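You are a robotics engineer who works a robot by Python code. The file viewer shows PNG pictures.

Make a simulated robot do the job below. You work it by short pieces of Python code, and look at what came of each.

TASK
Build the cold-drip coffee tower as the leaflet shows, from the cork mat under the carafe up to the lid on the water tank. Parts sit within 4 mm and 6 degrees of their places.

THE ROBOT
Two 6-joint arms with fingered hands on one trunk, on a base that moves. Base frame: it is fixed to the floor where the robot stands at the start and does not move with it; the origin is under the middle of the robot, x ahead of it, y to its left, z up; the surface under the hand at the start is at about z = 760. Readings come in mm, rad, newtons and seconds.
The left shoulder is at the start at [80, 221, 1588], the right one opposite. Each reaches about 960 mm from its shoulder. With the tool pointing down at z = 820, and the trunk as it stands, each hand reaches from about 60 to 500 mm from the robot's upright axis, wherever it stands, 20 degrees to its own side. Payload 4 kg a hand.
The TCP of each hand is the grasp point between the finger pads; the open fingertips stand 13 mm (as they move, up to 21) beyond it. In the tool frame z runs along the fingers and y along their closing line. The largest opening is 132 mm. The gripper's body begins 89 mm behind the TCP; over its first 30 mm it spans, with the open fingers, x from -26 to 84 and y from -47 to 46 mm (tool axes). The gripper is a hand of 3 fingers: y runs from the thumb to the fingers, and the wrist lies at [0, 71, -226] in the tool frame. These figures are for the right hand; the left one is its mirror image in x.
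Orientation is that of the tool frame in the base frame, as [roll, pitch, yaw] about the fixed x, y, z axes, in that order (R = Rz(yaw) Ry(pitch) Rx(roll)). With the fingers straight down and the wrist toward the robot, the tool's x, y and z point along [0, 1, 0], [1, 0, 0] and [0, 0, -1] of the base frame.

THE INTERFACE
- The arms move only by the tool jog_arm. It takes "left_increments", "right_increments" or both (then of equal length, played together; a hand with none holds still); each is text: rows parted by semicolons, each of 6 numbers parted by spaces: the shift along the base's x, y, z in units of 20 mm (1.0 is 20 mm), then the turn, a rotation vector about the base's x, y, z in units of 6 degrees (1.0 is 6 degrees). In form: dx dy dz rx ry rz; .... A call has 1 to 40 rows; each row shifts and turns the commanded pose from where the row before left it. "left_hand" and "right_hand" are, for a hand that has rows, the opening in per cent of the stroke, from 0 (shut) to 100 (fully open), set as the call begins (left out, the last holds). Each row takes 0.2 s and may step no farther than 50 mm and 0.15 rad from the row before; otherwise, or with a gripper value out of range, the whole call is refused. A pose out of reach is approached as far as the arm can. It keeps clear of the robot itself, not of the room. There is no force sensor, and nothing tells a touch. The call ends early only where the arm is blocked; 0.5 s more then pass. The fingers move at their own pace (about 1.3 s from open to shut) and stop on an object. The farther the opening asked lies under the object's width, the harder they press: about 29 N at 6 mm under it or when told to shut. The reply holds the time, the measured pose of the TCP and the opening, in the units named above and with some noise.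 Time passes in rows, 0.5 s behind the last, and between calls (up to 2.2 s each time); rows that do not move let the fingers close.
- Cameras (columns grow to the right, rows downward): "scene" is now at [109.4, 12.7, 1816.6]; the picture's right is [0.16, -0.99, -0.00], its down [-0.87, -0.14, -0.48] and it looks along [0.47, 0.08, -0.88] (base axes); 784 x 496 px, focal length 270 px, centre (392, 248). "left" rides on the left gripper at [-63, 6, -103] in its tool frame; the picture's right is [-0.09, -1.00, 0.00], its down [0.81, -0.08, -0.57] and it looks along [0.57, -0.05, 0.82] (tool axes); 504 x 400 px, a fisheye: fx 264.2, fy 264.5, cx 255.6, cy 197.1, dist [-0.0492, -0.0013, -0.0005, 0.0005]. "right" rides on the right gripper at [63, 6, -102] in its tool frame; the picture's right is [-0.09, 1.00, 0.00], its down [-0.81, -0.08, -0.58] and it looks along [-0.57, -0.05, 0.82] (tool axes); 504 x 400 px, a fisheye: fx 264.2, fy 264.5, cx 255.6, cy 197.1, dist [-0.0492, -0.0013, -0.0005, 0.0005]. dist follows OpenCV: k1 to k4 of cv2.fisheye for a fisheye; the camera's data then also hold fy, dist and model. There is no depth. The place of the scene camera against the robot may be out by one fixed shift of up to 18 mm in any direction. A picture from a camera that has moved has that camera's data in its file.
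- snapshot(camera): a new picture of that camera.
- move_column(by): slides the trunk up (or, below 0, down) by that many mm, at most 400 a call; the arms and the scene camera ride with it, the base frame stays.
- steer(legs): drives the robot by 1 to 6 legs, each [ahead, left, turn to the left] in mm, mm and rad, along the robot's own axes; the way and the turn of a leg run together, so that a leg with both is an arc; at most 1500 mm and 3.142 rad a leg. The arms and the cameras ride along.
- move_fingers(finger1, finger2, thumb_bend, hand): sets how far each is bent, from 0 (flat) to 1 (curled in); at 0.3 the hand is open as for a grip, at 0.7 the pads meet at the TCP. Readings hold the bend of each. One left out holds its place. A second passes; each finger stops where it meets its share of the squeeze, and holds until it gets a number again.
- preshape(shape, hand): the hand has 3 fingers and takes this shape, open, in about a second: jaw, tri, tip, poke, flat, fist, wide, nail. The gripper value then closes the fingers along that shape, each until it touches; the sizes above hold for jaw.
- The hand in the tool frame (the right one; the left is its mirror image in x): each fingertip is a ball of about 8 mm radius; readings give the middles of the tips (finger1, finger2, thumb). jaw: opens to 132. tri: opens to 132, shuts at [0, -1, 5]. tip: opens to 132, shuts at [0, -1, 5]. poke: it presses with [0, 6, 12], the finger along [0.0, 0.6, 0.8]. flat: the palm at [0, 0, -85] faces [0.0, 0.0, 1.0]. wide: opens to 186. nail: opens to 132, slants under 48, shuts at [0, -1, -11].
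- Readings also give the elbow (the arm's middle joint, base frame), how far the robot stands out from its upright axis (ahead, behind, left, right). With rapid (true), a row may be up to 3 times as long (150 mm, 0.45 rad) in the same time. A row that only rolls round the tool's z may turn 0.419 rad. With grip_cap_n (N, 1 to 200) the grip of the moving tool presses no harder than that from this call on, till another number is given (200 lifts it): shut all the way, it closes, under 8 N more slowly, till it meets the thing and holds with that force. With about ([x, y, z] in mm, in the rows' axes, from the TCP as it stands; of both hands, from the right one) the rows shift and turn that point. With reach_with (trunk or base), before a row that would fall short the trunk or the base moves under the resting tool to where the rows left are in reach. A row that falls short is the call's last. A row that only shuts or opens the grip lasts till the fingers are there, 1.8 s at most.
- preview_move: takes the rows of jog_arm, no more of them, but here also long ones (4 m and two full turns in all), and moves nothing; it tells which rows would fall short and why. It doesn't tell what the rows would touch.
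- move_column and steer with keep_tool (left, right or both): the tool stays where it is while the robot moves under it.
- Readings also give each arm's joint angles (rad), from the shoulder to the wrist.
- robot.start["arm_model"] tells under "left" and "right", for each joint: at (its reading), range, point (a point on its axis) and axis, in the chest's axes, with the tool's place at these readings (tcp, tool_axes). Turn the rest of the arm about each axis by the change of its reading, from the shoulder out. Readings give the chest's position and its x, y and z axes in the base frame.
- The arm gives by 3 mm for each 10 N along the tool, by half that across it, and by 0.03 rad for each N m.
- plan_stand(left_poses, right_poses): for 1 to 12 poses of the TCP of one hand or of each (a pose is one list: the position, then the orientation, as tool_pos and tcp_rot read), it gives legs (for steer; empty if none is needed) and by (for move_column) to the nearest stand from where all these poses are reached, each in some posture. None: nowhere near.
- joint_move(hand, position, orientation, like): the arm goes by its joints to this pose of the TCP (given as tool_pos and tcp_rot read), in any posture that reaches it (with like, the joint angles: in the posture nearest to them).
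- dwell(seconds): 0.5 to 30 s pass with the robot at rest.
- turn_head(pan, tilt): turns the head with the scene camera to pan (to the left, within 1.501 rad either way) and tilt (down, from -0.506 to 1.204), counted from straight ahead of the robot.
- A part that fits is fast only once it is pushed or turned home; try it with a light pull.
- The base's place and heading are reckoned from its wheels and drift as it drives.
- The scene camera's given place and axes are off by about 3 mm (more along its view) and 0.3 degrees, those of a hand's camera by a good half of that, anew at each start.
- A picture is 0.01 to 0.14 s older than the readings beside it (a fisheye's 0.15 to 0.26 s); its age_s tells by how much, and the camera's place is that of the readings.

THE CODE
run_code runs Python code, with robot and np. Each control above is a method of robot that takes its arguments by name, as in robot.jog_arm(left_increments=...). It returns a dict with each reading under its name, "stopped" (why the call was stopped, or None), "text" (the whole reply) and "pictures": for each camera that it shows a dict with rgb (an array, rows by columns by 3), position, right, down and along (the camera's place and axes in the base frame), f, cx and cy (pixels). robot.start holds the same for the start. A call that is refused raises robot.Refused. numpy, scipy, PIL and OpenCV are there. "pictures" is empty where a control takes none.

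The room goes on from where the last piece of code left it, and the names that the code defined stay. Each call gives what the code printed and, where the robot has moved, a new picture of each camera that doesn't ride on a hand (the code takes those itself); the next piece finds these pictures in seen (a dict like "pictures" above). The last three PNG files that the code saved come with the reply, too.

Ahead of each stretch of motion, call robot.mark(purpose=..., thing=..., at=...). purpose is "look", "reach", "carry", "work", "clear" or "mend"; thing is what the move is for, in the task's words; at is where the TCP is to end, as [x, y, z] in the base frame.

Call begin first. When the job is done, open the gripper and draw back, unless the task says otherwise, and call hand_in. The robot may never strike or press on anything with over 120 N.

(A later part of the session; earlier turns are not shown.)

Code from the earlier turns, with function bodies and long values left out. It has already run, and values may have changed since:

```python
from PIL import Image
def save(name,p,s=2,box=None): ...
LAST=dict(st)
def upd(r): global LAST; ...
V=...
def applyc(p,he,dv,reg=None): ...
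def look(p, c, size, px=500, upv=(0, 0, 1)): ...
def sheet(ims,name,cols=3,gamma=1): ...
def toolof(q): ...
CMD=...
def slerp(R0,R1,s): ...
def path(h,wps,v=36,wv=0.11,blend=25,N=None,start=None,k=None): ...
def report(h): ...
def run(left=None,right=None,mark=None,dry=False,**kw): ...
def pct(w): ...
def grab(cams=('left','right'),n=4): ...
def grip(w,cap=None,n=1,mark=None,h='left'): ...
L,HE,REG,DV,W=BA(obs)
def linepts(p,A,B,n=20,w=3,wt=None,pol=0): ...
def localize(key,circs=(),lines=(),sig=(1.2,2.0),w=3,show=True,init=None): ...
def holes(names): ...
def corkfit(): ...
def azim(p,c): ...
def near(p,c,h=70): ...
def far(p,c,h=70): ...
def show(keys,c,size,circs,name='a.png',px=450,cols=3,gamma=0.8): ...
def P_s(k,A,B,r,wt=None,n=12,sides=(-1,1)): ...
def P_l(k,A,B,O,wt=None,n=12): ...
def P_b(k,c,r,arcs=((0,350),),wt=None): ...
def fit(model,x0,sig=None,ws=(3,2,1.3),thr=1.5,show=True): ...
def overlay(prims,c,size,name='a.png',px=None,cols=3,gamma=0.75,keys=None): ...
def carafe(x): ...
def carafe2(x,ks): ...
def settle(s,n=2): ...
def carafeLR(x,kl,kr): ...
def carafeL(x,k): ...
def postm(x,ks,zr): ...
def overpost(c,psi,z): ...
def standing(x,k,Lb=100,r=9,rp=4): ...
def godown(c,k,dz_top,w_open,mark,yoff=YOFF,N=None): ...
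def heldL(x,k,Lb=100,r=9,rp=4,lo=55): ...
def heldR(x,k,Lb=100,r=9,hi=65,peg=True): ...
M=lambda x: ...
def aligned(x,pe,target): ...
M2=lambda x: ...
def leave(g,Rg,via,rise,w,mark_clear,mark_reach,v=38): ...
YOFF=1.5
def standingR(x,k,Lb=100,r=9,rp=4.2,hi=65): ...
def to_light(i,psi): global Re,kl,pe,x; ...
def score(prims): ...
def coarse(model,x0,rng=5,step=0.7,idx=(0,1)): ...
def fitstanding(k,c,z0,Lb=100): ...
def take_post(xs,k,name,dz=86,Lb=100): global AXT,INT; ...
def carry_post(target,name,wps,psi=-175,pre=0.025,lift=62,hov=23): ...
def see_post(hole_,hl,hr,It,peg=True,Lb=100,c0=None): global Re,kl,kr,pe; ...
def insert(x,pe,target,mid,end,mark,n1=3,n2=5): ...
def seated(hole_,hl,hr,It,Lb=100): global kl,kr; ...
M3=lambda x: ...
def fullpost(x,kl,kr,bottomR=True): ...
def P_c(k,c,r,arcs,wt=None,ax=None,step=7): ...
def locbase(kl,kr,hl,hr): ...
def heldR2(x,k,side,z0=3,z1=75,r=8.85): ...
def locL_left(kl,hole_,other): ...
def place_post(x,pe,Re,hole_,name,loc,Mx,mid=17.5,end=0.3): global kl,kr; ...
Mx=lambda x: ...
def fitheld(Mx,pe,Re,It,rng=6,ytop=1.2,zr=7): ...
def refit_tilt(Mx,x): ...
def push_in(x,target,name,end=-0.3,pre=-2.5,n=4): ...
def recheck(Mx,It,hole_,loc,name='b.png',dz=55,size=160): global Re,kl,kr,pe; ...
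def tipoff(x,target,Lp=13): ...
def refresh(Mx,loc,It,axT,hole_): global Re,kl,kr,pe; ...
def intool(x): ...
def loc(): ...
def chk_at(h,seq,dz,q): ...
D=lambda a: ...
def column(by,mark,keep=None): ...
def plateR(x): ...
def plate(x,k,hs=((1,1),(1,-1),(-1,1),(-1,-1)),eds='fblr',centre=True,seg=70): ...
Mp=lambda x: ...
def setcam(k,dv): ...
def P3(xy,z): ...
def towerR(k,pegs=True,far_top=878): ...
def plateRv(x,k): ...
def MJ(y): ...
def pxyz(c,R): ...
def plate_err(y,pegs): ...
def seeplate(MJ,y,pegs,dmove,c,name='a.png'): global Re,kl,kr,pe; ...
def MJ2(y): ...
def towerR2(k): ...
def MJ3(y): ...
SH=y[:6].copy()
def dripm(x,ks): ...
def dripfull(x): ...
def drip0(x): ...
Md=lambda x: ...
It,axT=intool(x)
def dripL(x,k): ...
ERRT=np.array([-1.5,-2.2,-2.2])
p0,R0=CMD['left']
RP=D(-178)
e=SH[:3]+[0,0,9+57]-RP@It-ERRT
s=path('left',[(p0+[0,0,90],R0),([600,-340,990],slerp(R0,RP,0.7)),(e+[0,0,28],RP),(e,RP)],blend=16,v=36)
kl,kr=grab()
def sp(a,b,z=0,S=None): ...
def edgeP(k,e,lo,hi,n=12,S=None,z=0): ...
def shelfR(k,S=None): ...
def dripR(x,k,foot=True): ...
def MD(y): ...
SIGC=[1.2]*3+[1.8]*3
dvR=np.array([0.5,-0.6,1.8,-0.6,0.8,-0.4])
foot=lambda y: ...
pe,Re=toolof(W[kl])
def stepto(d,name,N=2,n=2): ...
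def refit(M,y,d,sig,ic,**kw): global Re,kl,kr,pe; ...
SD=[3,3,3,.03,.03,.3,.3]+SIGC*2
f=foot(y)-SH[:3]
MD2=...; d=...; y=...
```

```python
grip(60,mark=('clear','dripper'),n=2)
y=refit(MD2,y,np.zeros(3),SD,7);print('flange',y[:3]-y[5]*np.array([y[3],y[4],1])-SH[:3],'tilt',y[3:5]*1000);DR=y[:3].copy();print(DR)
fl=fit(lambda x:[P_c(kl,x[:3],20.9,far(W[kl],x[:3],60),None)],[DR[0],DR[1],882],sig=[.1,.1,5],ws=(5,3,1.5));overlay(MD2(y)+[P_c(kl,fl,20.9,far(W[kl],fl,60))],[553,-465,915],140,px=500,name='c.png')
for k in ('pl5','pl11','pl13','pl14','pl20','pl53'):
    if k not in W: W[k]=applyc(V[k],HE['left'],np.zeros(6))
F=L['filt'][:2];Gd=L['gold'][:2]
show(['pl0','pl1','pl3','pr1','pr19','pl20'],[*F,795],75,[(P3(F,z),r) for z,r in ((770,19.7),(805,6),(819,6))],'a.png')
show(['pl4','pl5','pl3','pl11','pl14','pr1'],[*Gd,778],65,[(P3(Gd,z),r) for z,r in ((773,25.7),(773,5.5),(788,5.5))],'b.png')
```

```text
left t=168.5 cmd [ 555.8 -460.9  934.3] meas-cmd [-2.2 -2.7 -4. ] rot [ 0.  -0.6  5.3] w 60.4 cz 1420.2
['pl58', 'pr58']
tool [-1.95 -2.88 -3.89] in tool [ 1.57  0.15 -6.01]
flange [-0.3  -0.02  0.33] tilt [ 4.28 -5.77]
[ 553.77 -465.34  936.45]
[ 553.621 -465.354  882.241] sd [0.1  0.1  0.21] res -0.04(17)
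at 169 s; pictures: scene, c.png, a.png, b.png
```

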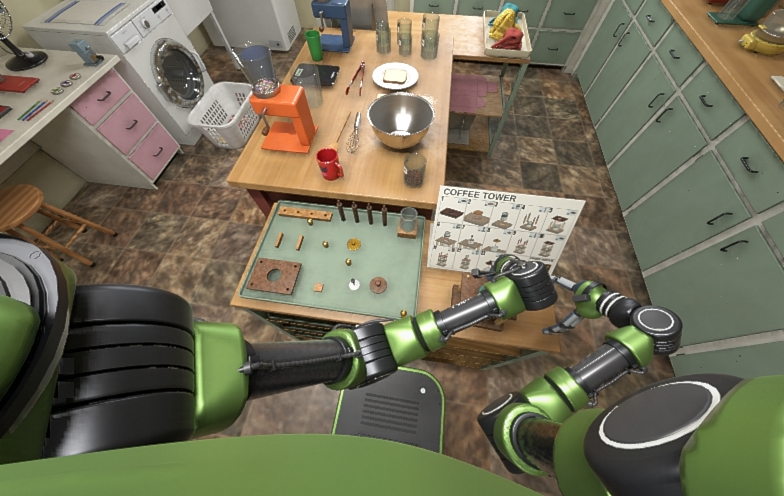

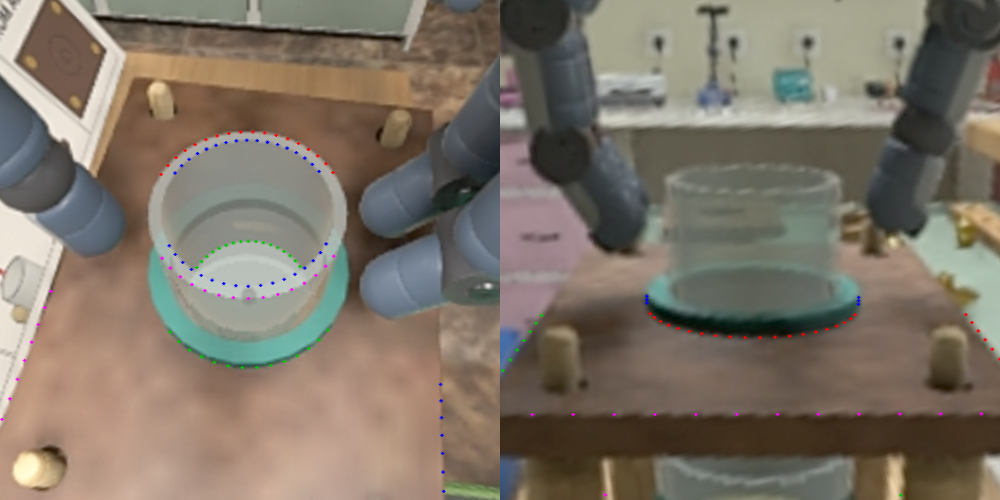

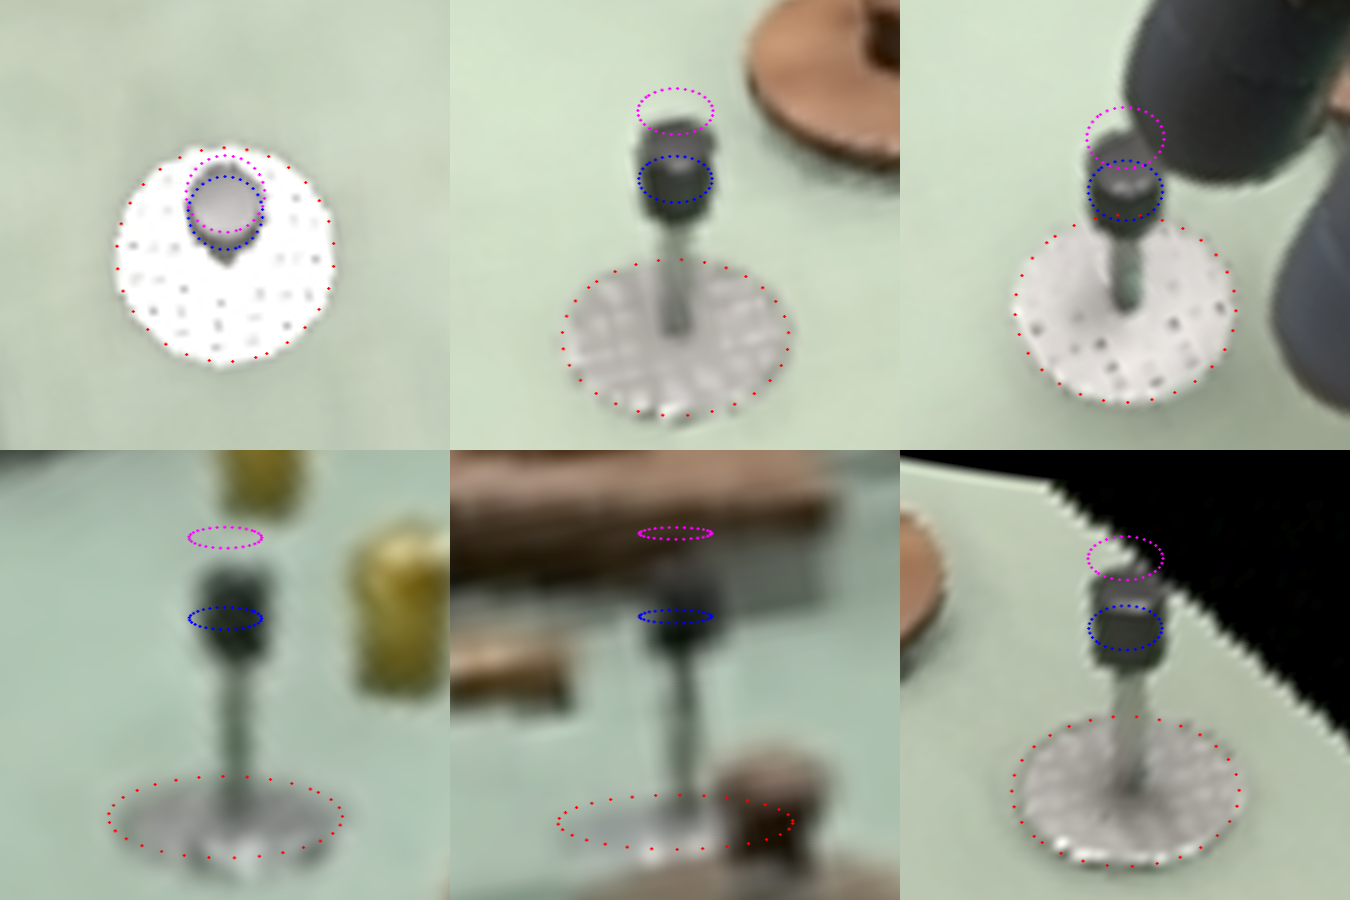

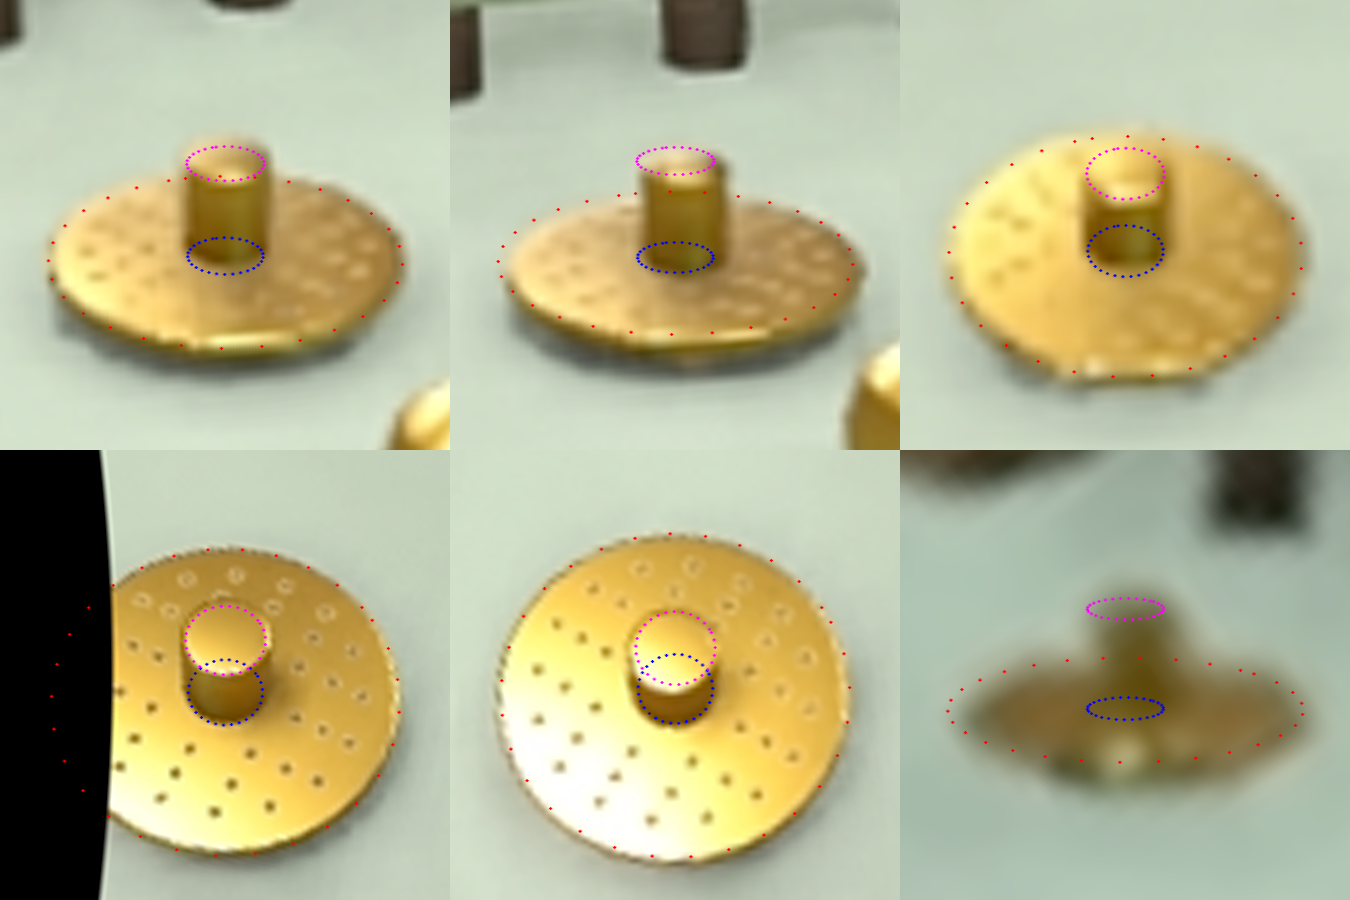

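```python
ERR=np.array([-1.5,-1.5,-1.8])
p0,R0=CMD['left'];Rg=D(-135);g=np.array([*F,838])-ERR
s=path('left',[(p0+[0,0,42],R0),([560,-330,975],slerp(R0,Rg,0.35)),(g+[0,-15,30],Rg),(g,Rg)],blend=14,v=38);print(np.round([p for p,R in s]))
run(s,mark=('reach','filter'))
r=upd(robot.preshape(shape='tri',hand='left'));print(r['left_shape'],r['left_width'],r['left_fingertips']);report('left')
kl,=grab(('left',));save('l.png',V[kl],2)
```

```text
[[ 556. -461.  942.]
 [ 556. -461.  963.]
 [ 556. -442.  976.]
 [ 558. -404.  976.]
 [ 559. -367.  975.]
 [ 560. -330.  974.]
 [ 561. -295.  961.]
 [ 563. -261.  948.]
 [ 564. -226.  934.]
 [ 566. -192.  921.]
 [ 567. -157.  907.]
 [ 568. -123.  894.]
 [ 570.  -88.  880.]
 [ 571.  -61.  865.]
 [ 571.  -51.  847.]
 [ 571.  -47.  840.]]
left t=172.3 cmd [570.8 -47.1 839.8] meas-cmd [-0.5 -3.6 -2. ] rot [ 2.5 -2.5  2.8] w 60.5 cz 1420.8
tri 129.7 [[-11.6, 72.7, 4.7], [11.8, 71.8, 5.2], [0.7, -73.7, 3.3]]
left t=173.2 cmd [570.8 -47.1 839.8] meas-cmd [-0.7 -3.5 -2.2] rot [ 2.5 -2.5  2.8] w 129.7 cz 1420.8
['pl59']
at 173 s; pictures: scene, l.png
```

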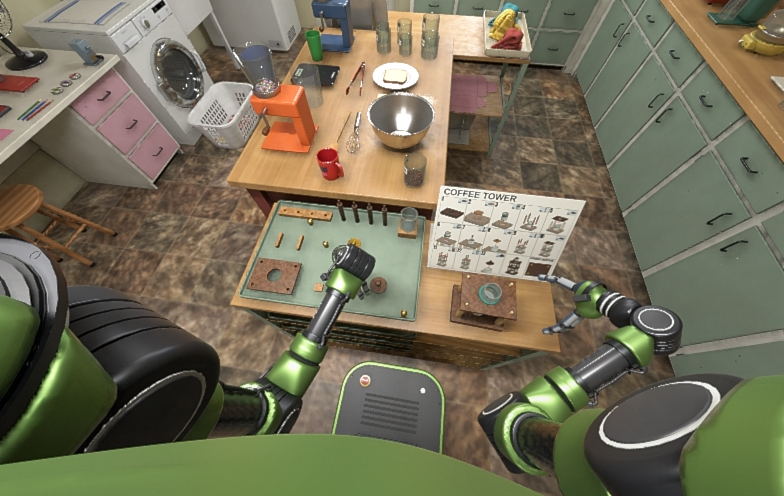

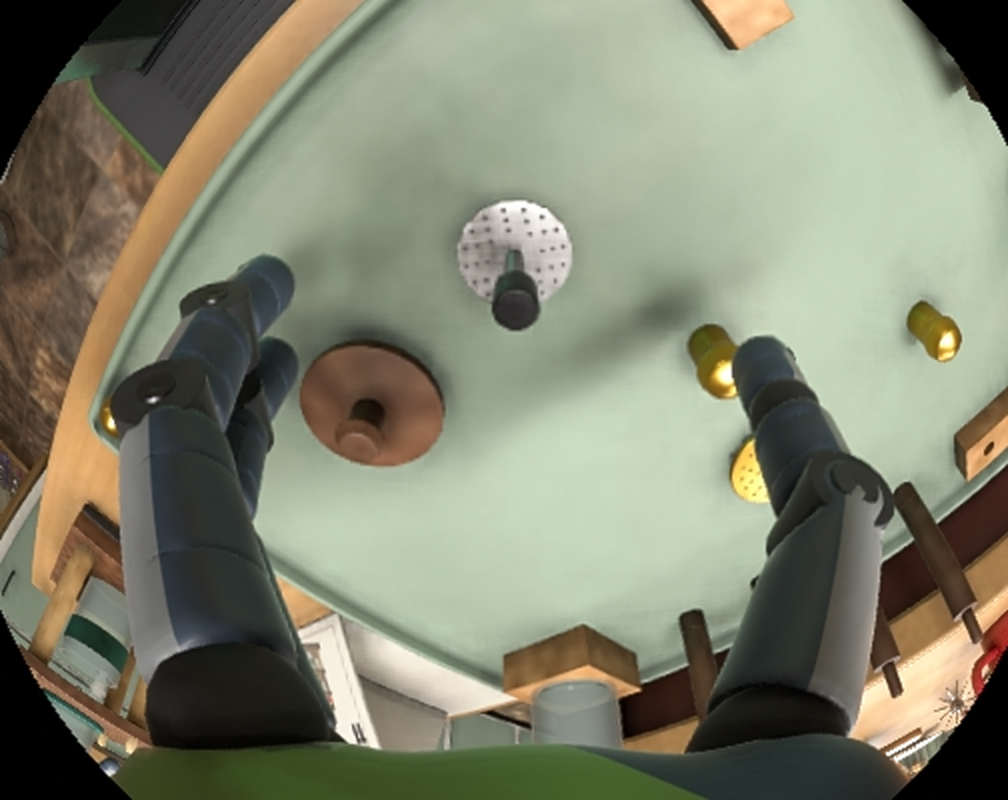

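```python
kl,kr=grab()
print({k:v for k,v in LAST.items() if k not in('text',)})
Image.fromarray(V[kl]['rgb']).resize((1008,800),Image.LANCZOS).save('a.png')
print(kl,kr,F,Gd)
```

```text
['pl60', 'pr60']
{'stopped': None, 'time': 173.2, 'left_tool_pos': [549.4, 160.4, 837.6], 'left_tcp_rot': [-3.138, 0.0, -0.41], 'left_width': 129.7, 'left_shape': 'tri', 'left_bend': [0.31, 0.31, 0.31], 'left_fingertips': [[-11.6, 72.7, 4.7], [11.8, 71.8, 5.2], [0.7, -73.7, 3.3]], 'left_joint angles': [-0.3, -0.206, 0.0, 1.937, -0.62, -1.393, -2.051], 'left_elbow': [176.8, 66.8, 1046.6], 'right_tool_pos': [736.9, -378.0, 910.9], 'right_tcp_rot': [-2.928, 0.426, -0.981], 'right_width': 132.0, 'right_shape': 'jaw', 'right_bend': [0.3, 0.3, 0.3], 'right_fingertips': [[11.5, 73.8, 5.2], [-11.9, 74.1, 5.7], [0.1, -75.0, 4.0]], 'right_joint angles': [0.895, -0.065, 0.0, 1.904, 0.965, -1.599, 2.398], 'right_elbow': [389.7, -344.6, 1045.1], 'trunk travel left (down, up)': [-675.0, 165.0], 'robot x, y, heading': [220.0, -160.5, 0.378], 'stands out': [489.0, 290.0, 310.0, 563.0], 'chest position': [224.5, -162.2, 1420.8], 'chest axes': [[0.9301, 0.3674, -0.0012], [-0.3674, 0.9301, 0.0005], [0.0013, 0.0, 1.0]], 'head pan, tilt': [0.161, 1.068], 'pictures': {'scene': {'position': array([ 109.4,   12.7, 1816.6]), 'right': array([ 0.16, -0.99, -0.  ]), 'down': array([-0.87, -0.14, -0.48]), 'along': array([ 0.47,  0.08, -0.88]), 'f': 270.3, 'cx': 392.0, 'cy': 248.0, 'age_s': 0.032, 'rgb': array([[[133, 129, 105],
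        [133, 127, 103],
        [132, 127, 103],
        ...,
        [158, 151, 123],
        [158, 151, 123],
        [159, 151, 124]],

       [[134, 129, 105],
        [134, 128, 104],
        [133, 128, 104],
        ...,
        [157, 151, 123],
        [159, 151, 124],
        [159, 151, 124]],

       [[135, 129, 105],
        [135, 130, 105],
        [134, 129, 104],
        ...,
        [159, 151, 123],
        [160, 152, 124],
        [160, 152, 124]],

       ...,

       [[132, 167,  92],
        [134, 169,  94],
        [132, 167,  93],
        ...,
        [ 93, 124,  61],
        [ 95, 126,  63],
        [ 97, 129,  65]],

       [[133, 168,  93],
        [133, 167,  92],
        [132, 167,  93],
        ...,
        [ 94, 125,  62],
        [ 97, 128,  65],
        [ 98, 130,  66]],

       [[133, 167,  93],
        [133, 167,  93],
        [132, 167,  92],
        ...,
        [ 96, 127,  65],
        [ 97, 128,  65],
        [ 97, 129,  66]]], shape=(496, 784, 3), dtype=uint8)}, 'right': {'position': array([ 571.8,   13.7, 1072.5]), 'right': array([ 1.  , -0.09, -0.  ]), 'down': array([-0.08, -0.81,  0.58]), 'along': array([-0.05, -0.57, -0.82]), 'f': 264.2, 'cx': 255.6, 'cy': 197.1, 'fy': 264.5, 'dist': array([-0.05, -0.  , -0.  ,  0.  ]), 'model': 'fisheye', 'age_s': 0.242, 'rgb': array([[[1, 0, 1],
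        [0, 0, 0],
        [0, 1, 0],
        ...,
        [0, 0, 0],
        [0, 0, 0],
        [1, 0, 1]],

       [[0, 0, 0],
        [0, 0, 0],
        [0, 0, 0],
        ...,
        [0, 0, 0],
        [1, 0, 0],
        [1, 0, 1]],

       [[1, 1, 0],
        [0, 0, 0],
        [0, 0, 0],
        ...,
        [2, 2, 2],
        [1, 1, 1],
        [2, 1, 2]],

       ...,

       [[0, 0, 0],
        [0, 1, 1],
        [1, 1, 1],
        ...,
        [0, 0, 0],
        [1, 0, 1],
        [1, 0, 1]],

       [[1, 1, 2],
        [1, 1, 1],
        [0, 1, 0],
        ...,
        [0, 0, 0],
        [0, 0, 0],
        [0, 0, 0]],

       [[0, 0, 0],
        [1, 0, 1],
        [0, 0, 0],
        ...,
        [0, 0, 0],
        [0, 0, 0],
        [0, 2, 0]]], shape=(400, 504, 3), dtype=uint8)}, 'left': {'position': array([ 606.8,  158.1, 1071.4]), 'right': array([-1.  , -0.09,  0.  ]), 'down': array([-0.07,  0.82,  0.57]), 'along': array([-0.05,  0.57, -0.82]), 'f': 264.2, 'cx': 255.6, 'cy': 197.1, 'fy': 264.5, 'dist': array([-0.05, -0.  , -0.  ,  0.  ]), 'model': 'fisheye', 'age_s': 0.257, 'rgb': array([[[0, 0, 0],
        [0, 0, 0],
        [0, 0, 0],
        ...,
        [1, 1, 1],
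        [0, 0, 0],
        [1, 1, 2]],

       [[1, 1, 1],
        [0, 0, 0],
        [0, 0, 0],
        ...,
        [2, 1, 1],
        [1, 1, 1],
        [0, 0, 0]],

       [[0, 0, 0],
        [0, 0, 0],
        [0, 0, 0],
        ...,
        [0, 0, 0],
        [0, 0, 0],
        [1, 0, 1]],

       ...,

       [[0, 0, 0],
        [1, 2, 1],
        [0, 1, 0],
        ...,
        [0, 0, 0],
        [0, 0, 0],
        [0, 0, 0]],

       [[0, 0, 1],
        [0, 0, 0],
        [0, 0, 0],
        ...,
        [0, 0, 0],
        [0, 0, 0],
        [0, 0, 0]],

       [[0, 1, 1],
        [0, 0, 0],
        [0, 0, 0],
        ...,
        [0, 0, 0],
        [0, 0, 0],
        [0, 0, 0]]], shape=(400, 504, 3), dtype=uint8)}}, 'arm_model': {'left': {'at': [-0.00017, 0.68085, 0.0, 0.63617, -0.00017, -2.01306, 0.0], 'range': [[-1.8675, 1.8675], [-1.15192, 2.16421], [0.0, 0.0], [0.03491, 2.56563], [-2.86234, 2.86234], [-2.00713, 2.00713], [-3.00197, 3.00197]], 'point': [[74.1, 220.0, 104.1], [74.5, 220.1, 0.5], [145.6, 220.1, -86.7], [340.9, 220.2, -266.1], [437.6, 220.2, -329.9], [662.9, 220.2, -387.5], [618.2, 220.2, -441.4]], 'axis': [[-0.0035, -0.0005, 1.0], [-0.0001, -1.0, -0.0005], [0.0, 0.0, 0.0], [-0.0001, -1.0, -0.0005], [-0.9689, 0.0, 0.2476], [-0.0002, -1.0, -0.0007], [0.6385, -0.0006, 0.7696]], 'slides': [False, False, False, False, False, False, False], 'tcp': [593.5, 220.4, -613.5], 'tool_axes': [[0.0001, 1.0, 0.0007], [1.0, -0.0001, 0.0056], [0.0056, 0.0007, -1.0]]}, 'right': {'at': [-0.29985, 0.63408, 0.0, 0.72187, 0.21188, -2.02109, 0.32673], 'range': [[-1.8675, 1.8675], [-1.15192, 2.16421], [0.0, 0.0], [0.03491, 2.56563], [-2.86234, 2.86234], [-2.00713, 2.00713], [-3.00197, 3.00197]], 'point': [[74.1, -221.6, 103.9], [74.5, -221.6, 0.3], [138.5, -201.9, -90.1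], [316.9, -146.8, -278.4], [411.6, -117.6, -338.5], [628.8, -50.4, -387.2], [584.1, -50.4, -441.1]], 'axis': [[0.0035, 0.0005, -1.0], [0.2954, -0.9554, 0.0006], [0.0, 0.0, 0.0], [0.2954, -0.9554, 0.0006], [0.9342, 0.2888, -0.2097], [0.2467, -0.9471, -0.2051], [-0.6387, 0.0003, -0.7694]], 'slides': [False, False, False, False, False, False, False], 'tcp': [559.3, -50.3, -613.2], 'tool_axes': [[0.0002, 1.0, 0.0002], [1.0, -0.0002, 0.0053], [0.0053, 0.0002, -1.0]]}}, "left joints allow a turn about the tool's z of": [0.698, -0.873], "right joints allow a turn about the tool's z of": [0.524, -0.698]}
pl60 pr60 [569.32 -48.61] [725.02 -11.94]
at 173 s; pictures: a.png
```

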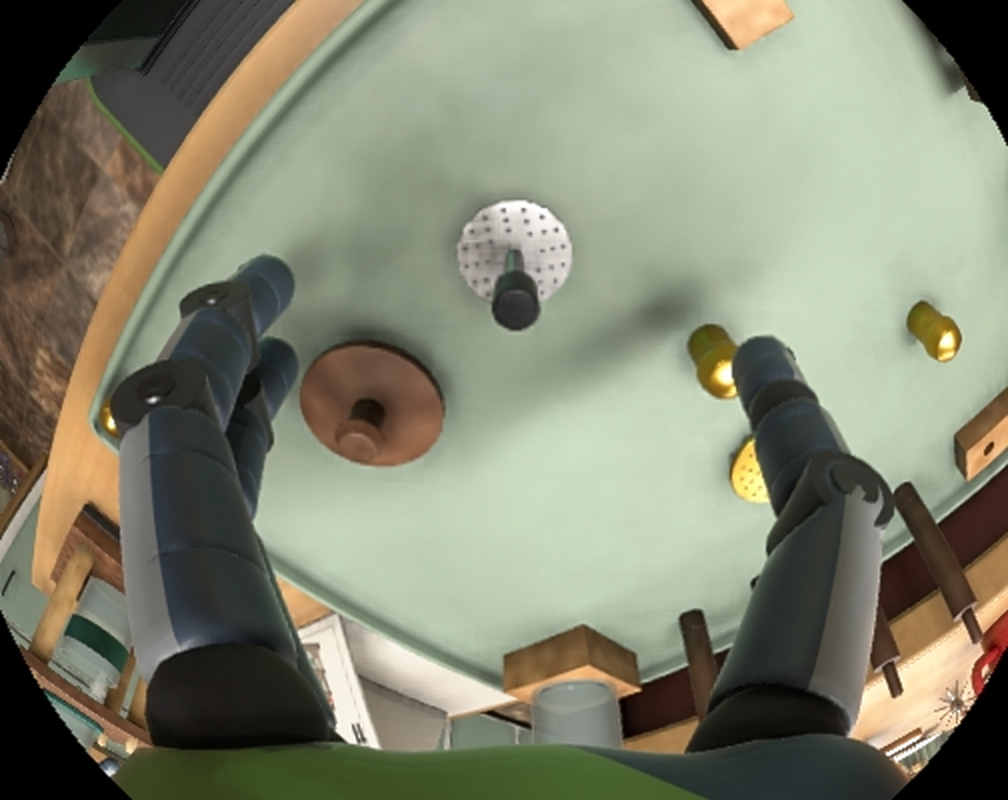

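```python
pe,Re=toolof(W[kl]);print(pe,pe-CMD['left'][0])
def filt(x,k):
    # x: a,b,z of knob top, tilt a,b, length, r disc, r knob
    c=np.array(x[:3]);ax=np.array([x[3],x[4],1]);ax/=np.linalg.norm(ax);A=azim(W[k],c)
    return [P_c(k,c-x[5]*ax,x[6],[(A-140,A+140)],None,ax),P_c(k,c,x[7],[(A+100,A+260)],(1,1,1),ax,step=15),P_s(k,c-1.5*ax,c-12*ax,x[7],(1,1,1),5)]
xf=fit(lambda x:filt(x,kl),[F[0],F[1],813,0,0,43,19.7,6],sig=[5,5,3,1e-4,1e-4,3,0.05,1],ws=(4,2,1.3))
overlay(filt(xf,kl),[F[0],F[1],790],90)
print(xf[2]-xf[5])
```

```text
[569.44 -48.27 837.66] [-1.39 -1.15 -2.14]
[569.541 -48.065 812.032  -0.     -0.     43.375  19.698   6.328] sd [0.17 0.13 0.49 0.   0.   0.34 0.05 0.07] res 0.00(40) -0.10(10) 0.09(10)
768.6570726799378
at 173 s; pictures: a.png
```

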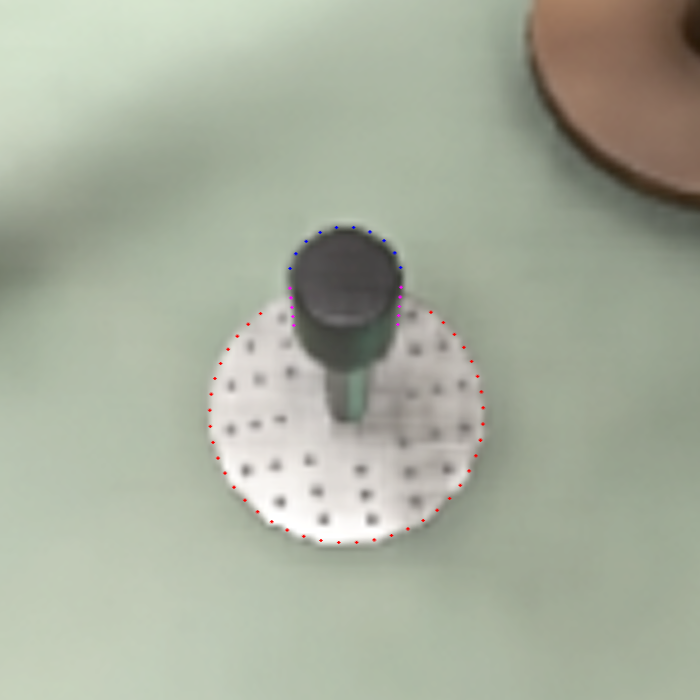

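```python
print(YOFF)
p0,R0=CMD['left'];t=np.array([xf[0],xf[1],812.8])-Re[:,1]*0.7*np.array([1,1,0]);d=t-pe;print(d)
r=run(settle(path('left',[(p0+d,R0)],N=5),1),mark=('reach','filter'),left_hand=pct(28))
print(LAST['left_fingertips'],LAST['left_bend'])
kl,=grab(('left',));pe,Re=toolof(W[kl])
xf2=fit(lambda x:filt(x,kl),xf,sig=[5,5,3,1e-4,1e-4,0.3,0.05,0.1],ws=(4,2,1.3));print(intool(xf2))
overlay(filt(xf2,kl),[F[0],F[1],800],110)
```

```text
1.5
[  0.6    0.7  -24.86]
left t=175.1 cmd [571.4 -46.4 814.9] meas-cmd [-2.7 -1.5 -3. ] rot [ 2.5 -2.5  2.8] w 30.1 cz 1420.8
[[-12.3, 23.4, 5.0], [12.3, 22.8, 4.5], [1.0, -22.7, 4.2]] [0.61, 0.61, 0.61]
['pl61']
[569.699 -49.06  811.568  -0.     -0.     43.107  19.705   6.389] sd [0.16 0.13 0.37 0.   0.   0.27 0.05 0.06] res 0.01(37) -0.01(10) -0.09(10)
(array([0.91, 0.51, 1.15]), array([-0., -0., -1.]))
at 175 s; pictures: scene, a.png
```

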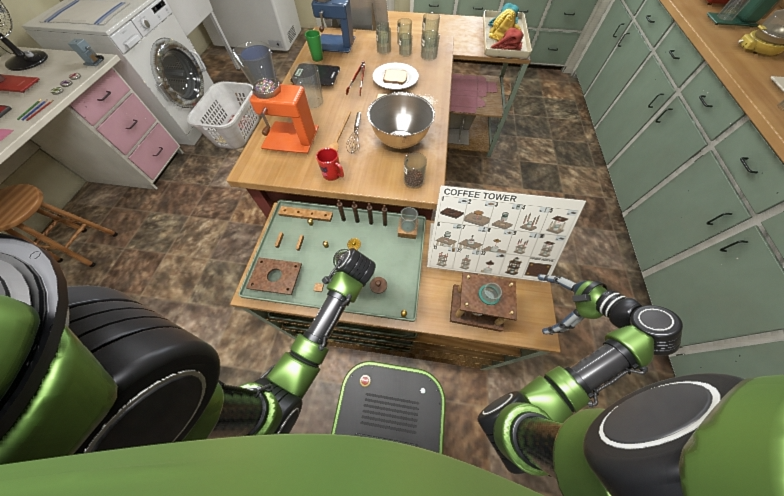

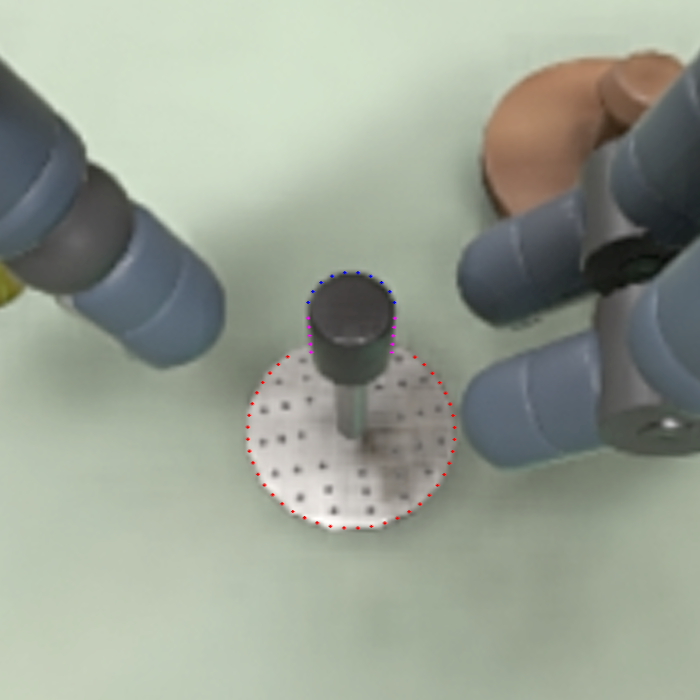

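```python
p0,R0=CMD['left'];d=(-2.0*Re[:,1]+0.5*Re[:,0])*[1,1,0]
run([(p0+d,R0)],mark=('reach','filter'),left_hand=pct(20))
grip(0,cap=5,mark=('reach','filter'))
print(LAST['left_fingertips'],LAST['left_bend'])
kl,=grab(('left',));pe,Re=toolof(W[kl])
Image.fromarray(look(W[kl],[F[0],F[1],800],90,700)[0]).save('a.png')
```

```text
left t=175.9 cmd [573.2 -45.4 814.9] meas-cmd [-1.9 -1.  -3.9] rot [ 3.3 -1.8  2.8] w 22.2 cz 1420.8
left t=177.5 cmd [573.2 -45.4 814.9] meas-cmd [-1.9 -1.  -3.9] rot [ 2.5 -2.5  2.8] w 2.8 cz 1420.8
[[-11.3, 8.2, 5.0], [12.7, 9.0, 4.5], [-0.2, -10.1, 4.3]] [0.7, 0.7, 0.69]
['pl62']
at 177 s; pictures: scene, a.png
```

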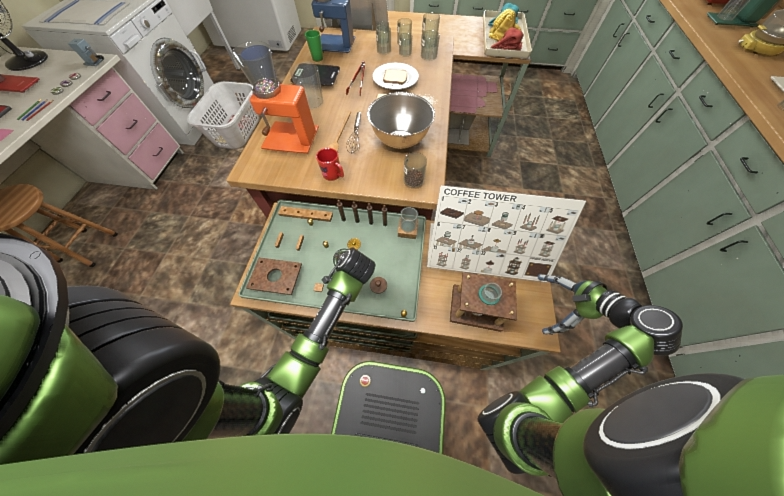

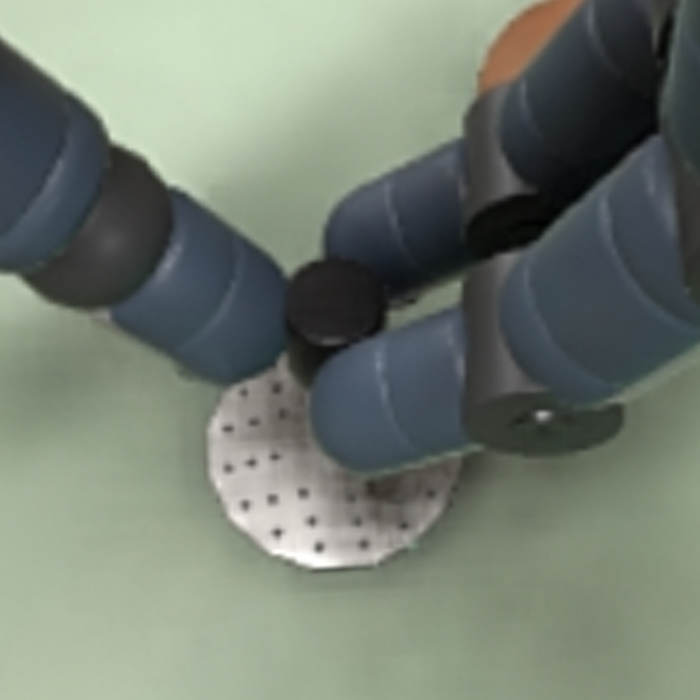

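```python
p0,R0=CMD['left'];Rt=D(-180)
INTF=np.array([0.4,2.5,1.2+44.5])
tgt=np.array([DR[0],DR[1],DR[2]+7.0]);pt=tgt-Rt@INTF-np.array([-1.7,-2.6,-3]);print(pt)
s=path('left',[(p0+[0,0,45],R0),([566,-220,pt[2]+12],D(-158)),(pt+[0,25,8],Rt),(pt,Rt)],v=38,blend=25)
r=run(settle(s),mark=('carry','filter'))
kl,kr=grab();pe,Re=toolof(W[kl]);print(pe-CMD['left'][0],LAST['left_width'])
sheet([look(W[k],[DR[0],DR[1],955],130,700)[0] for k in (kl,kr)],'a.png',2,0.8)
```

```text
[ 557.97 -462.34  992.15]
left t=181.4 cmd [ 558.  -462.3  992.2] meas-cmd [-1.5 -0.7 -2.2] rot [-1.   1.6  9.2] w 2.8 cz 1420.7
['pl63', 'pr63']
[-2.22 -0.18 -2.11] 2.8
at 181 s; pictures: scene, a.png
```

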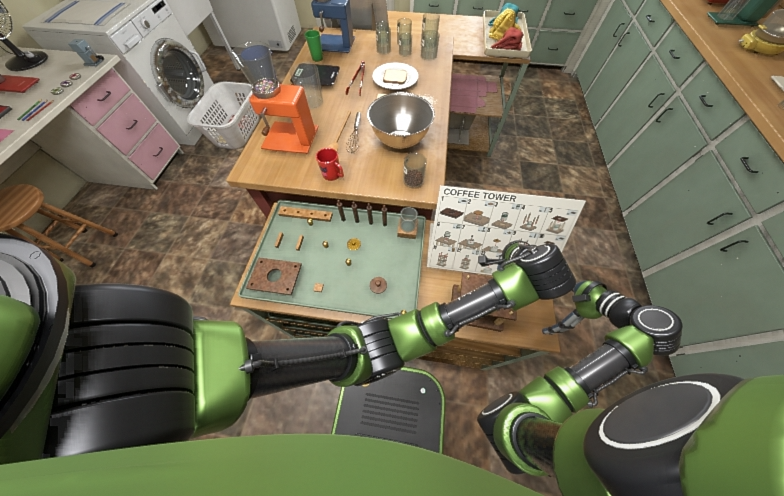

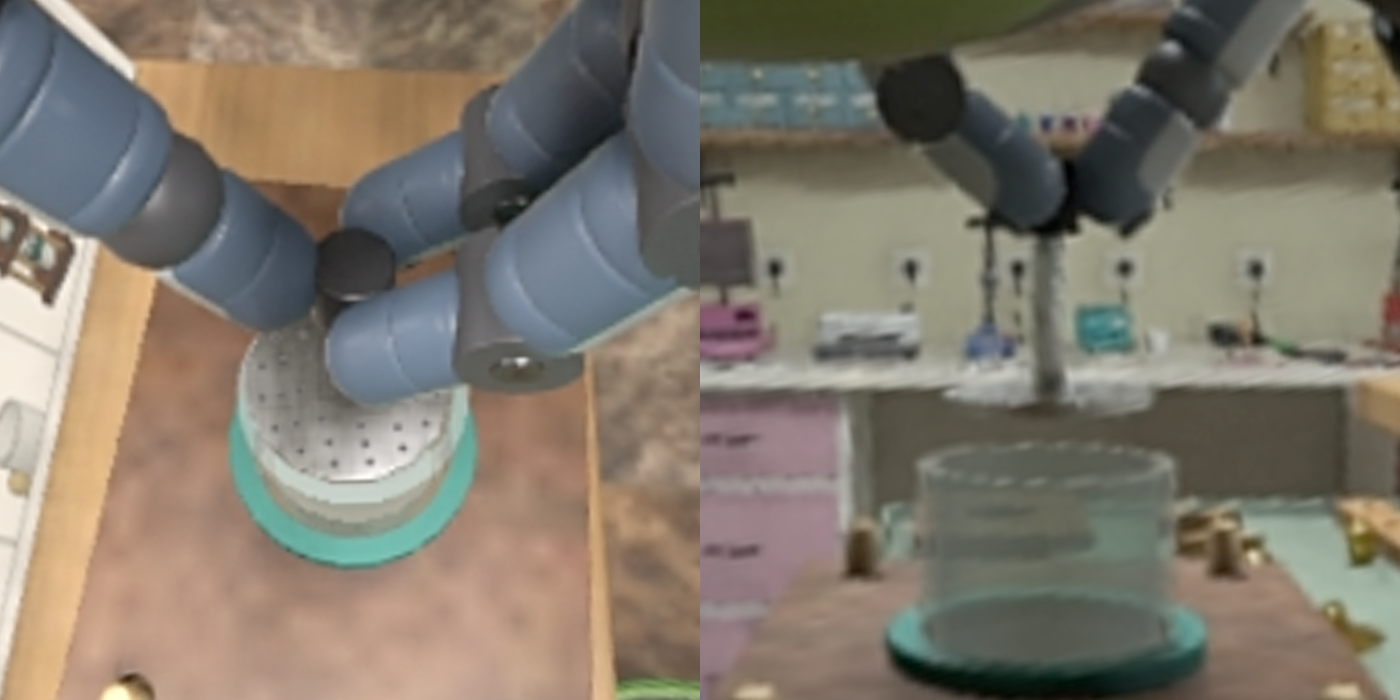

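```python
print(SIGC,dvR)
DRx=np.r_[DR[:3],0,0]
def unit(x): ax=np.array([x[3],x[4],1.]);return ax/np.linalg.norm(ax)
def filtL(x,k):
    c=np.array(x[:3]);ax=unit(x);A=azim(W[k],c)
    return [P_c(k,c-43*ax,19.7,[(A-105,A+70)],None,ax),P_c(k,c,6.3,[(A+100,A+260)],(1,1,1),ax,step=15)]
def filtR(x,k):
    c=np.array(x[:3]);ax=unit(x)
    return [P_s(k,c-17*ax,c-38*ax,2.7,None,10)]
def MF(y):
    setcam(kl,y[5:11]);setcam(kr,y[11:17]);A=azim(W[kl],DR[:3])
    return filtL(y,kl)+[P_c(kl,DR[:3],23.8,[(A-55,A+55)]),P_c(kl,np.array(DR[:3])-[0,0,35.5],29.6,[(A-70,A+70)],(1,0,0)),edgeP(kl,'f',-30,70),edgeP(kl,'b',-60,70),edgeP(kl,'r',-50,-25,5)]+filtR(y,kr)+towerR2(kr)+shelfR(kr)+[P_s(kr,np.array(DR[:3])-[0,0,4],np.array(DR[:3])-[0,0,22],23.8,None,8)]
y0=np.r_[pe+Re@[0.4,2.5,1.2],0,0,np.zeros(6),dvR]
sigF=np.r_[3,3,1.0,0.05,0.05,SIGC] if len(SIGC)==12 else np.r_[3,3,1,0.05,0.05,SIGC,SIGC]
y=fit(MF,y0,sig=sigF,ws=(3.5,2,1.3));overlay(MF(y),[DR[0],DR[1],930],190)
pe,Re=toolof(W[kl]);print(pe-CMD['left'][0],intool(y));print('disc',y[:3]-44*unit(y)-DR[:3])
```

```text
[1.2, 1.2, 1.2, 1.8, 1.8, 1.8] [ 0.5 -0.6  1.8 -0.6  0.8 -0.4]
[ 553.384 -464.059  988.629   -0.03    -0.026    0.183    0.235   -0.121   -3.671   -2.778   -2.646    0.636   -0.301    2.345   -3.325    1.972   -1.008] sd [0.17 0.61 0.79 0.   0.01 0.37 0.44 0.24 2.48 1.75 1.88 0.34 0.23 0.26 1.28 0.77 1.35] res 0.00(22) 0.06(10) 0.17(15) -0.23(20) 0.15(11) 0.09(10) -1.08(3) 0.34(16) -0.12(11) -0.15(8) 0.05(8) -0.05(28) -0.05(26) -0.01(14) 0.17(14) -0.03(14) -0.08(10) 0.04(10) 0.01(4) -0.00(4) -0.55(16)
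[-1.92 -0.34 -1.98] (array([1.36, 2.67, 1.55]), array([ 0.03,  0.03, -1.  ]))
disc [0.91 2.41 8.21]
at 181 s; pictures: a.png
```

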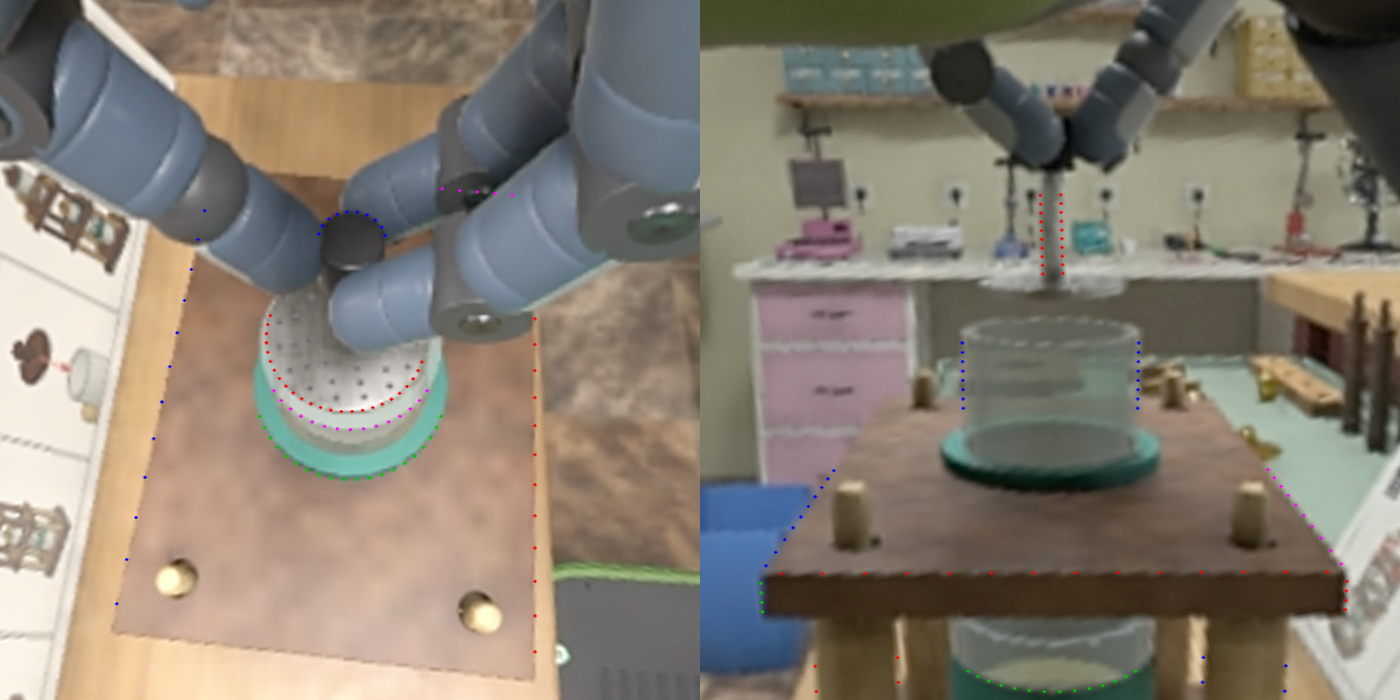

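```python
def filtR(x,k):
    c=np.array(x[:3]);ax=unit(x);A=azim(W[k],c)
    return [P_s(k,c-17*ax,c-38*ax,2.7,None,10),P_c(k,c-44.8*ax,19.7,[(A-70,A-20),(A+20,A+70)],(-1,-1,-1),ax)]
def MF(y):
    setcam(kl,y[5:11]);setcam(kr,y[11:17]);A=azim(W[kl],DR[:3]);A2=azim(W[kr],DR[:3])
    return filtL(y,kl)+[P_c(kl,DR[:3],23.8,[(A-55,A+55)]),P_c(kl,np.array(DR[:3])-[0,0,35.5],29.6,[(A-70,A+70)],(1,0,0)),edgeP(kl,'f',-20,70),edgeP(kl,'b',-20,70),edgeP(kl,'l',-50,50,12)]+filtR(y,kr)+towerR2(kr)+shelfR(kr)+[P_c(kr,DR[:3],23.8,[(A2+120,A2+240)],(-1,-1,-1))]
y=fit(MF,y,sig=sigF,ws=(2.5,2,1.3));overlay(MF(y),[DR[0],DR[1],945],100)
pe,Re=toolof(W[kl]);print(pe-CMD['left'][0],intool(y));print('disc',y[:3]-44*unit(y)-DR[:3])
```

```text
[ 553.192 -462.556  990.694   -0.042   -0.007   -0.027    0.34     0.033   -3.56    -3.804   -2.66     0.456   -0.633    2.242   -2.062    2.718   -2.44 ] sd [0.15 0.16 0.12 0.   0.   0.29 0.27 0.19 1.46 1.39 1.21 0.38 0.18 0.23 1.   0.8  1.59] res -0.10(23) 0.08(10) 0.02(15) -0.33(20) -0.02(12) 0.05(12) 0.34(12) 0.09(18) -0.07(9) -0.19(11) -0.25(8) 0.05(8) -0.04(28) -0.09(26) 0.02(14) 0.27(14) -0.03(14) -0.14(10) -0.12(10) -0.03(4) -0.15(4) 0.21(17)
[-2.03 -0.23 -1.83] (array([-0.02,  2.75, -0.37]), array([ 0.01,  0.04, -1.  ]))
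disc [ 1.27  3.08 10.28]
at 181 s; pictures: a.png
```

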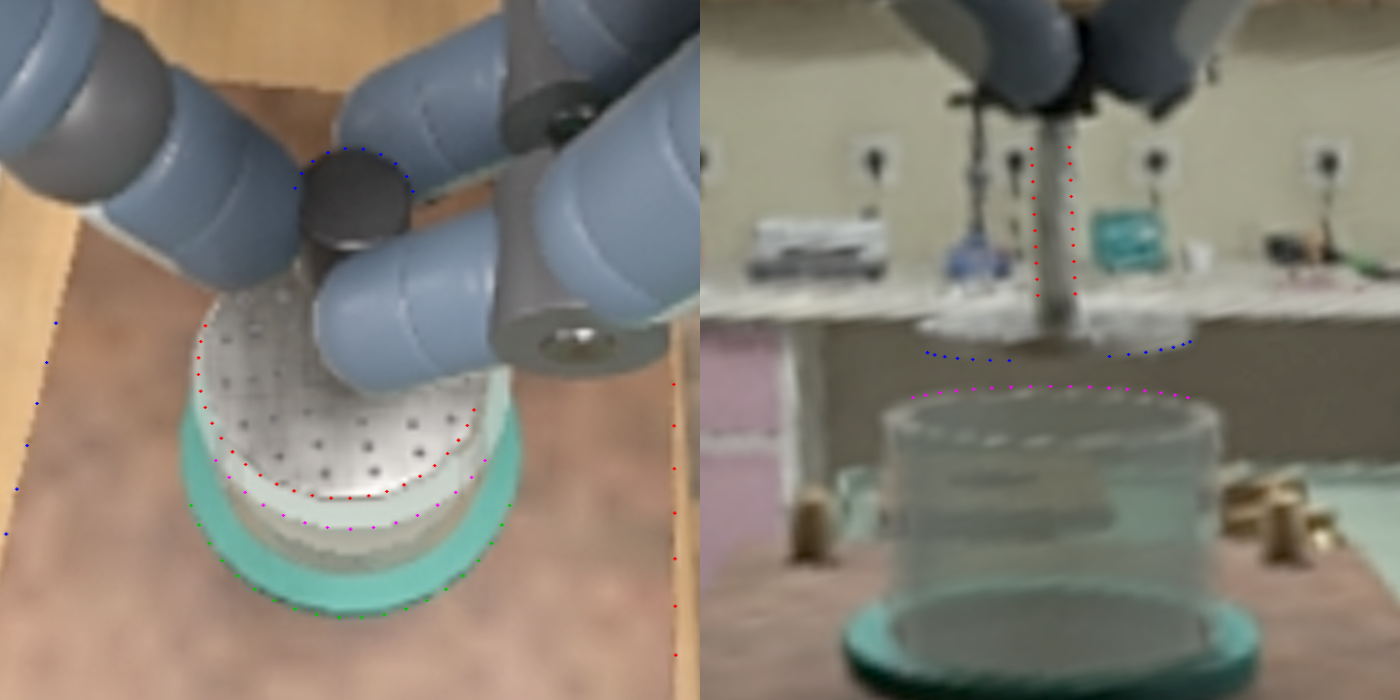

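```python
d=np.array([-1.2,-2.9,-7.3]);stepto(d,'filter',N=3)
def MF(y):
    setcam(kl,y[5:11]);setcam(kr,y[11:17]);A=azim(W[kl],DR[:3]);A2=azim(W[kr],DR[:3])
    return filtL(y,kl)+[P_c(kl,DR[:3],23.8,[(A-55,A+55)]),P_c(kl,np.array(DR[:3])-[0,0,35.5],29.6,[(A-70,A+70)],(1,0,0)),edgeP(kl,'f',-20,70),edgeP(kl,'b',-20,70),edgeP(kl,'l',-50,50,12)]+filtR(y,kr)[:1]+towerR2(kr)+shelfR(kr)
sigF2=sigF.copy();sigF2[2]=0.4
y=refit(MF,y,d,sigF2,5);overlay(MF(y),[DR[0],DR[1],945],100);print('disc',y[:3]-44*unit(y)-DR[:3],y[3:5])
```

```text
left t=182.5 cmd [ 556.8 -465.2  984.9] meas-cmd [-1.4 -1.8 -2.2] rot [-1.   1.6  9.2] w 2.8 cz 1420.7
['pl64', 'pr64']
tool [-2.18 -2.27 -2.59] in tool [-0.61  2.7  -1.14]
disc [-0.43 -1.76  2.97] [-0.03  0.  ]
at 183 s; pictures: scene, a.png
```

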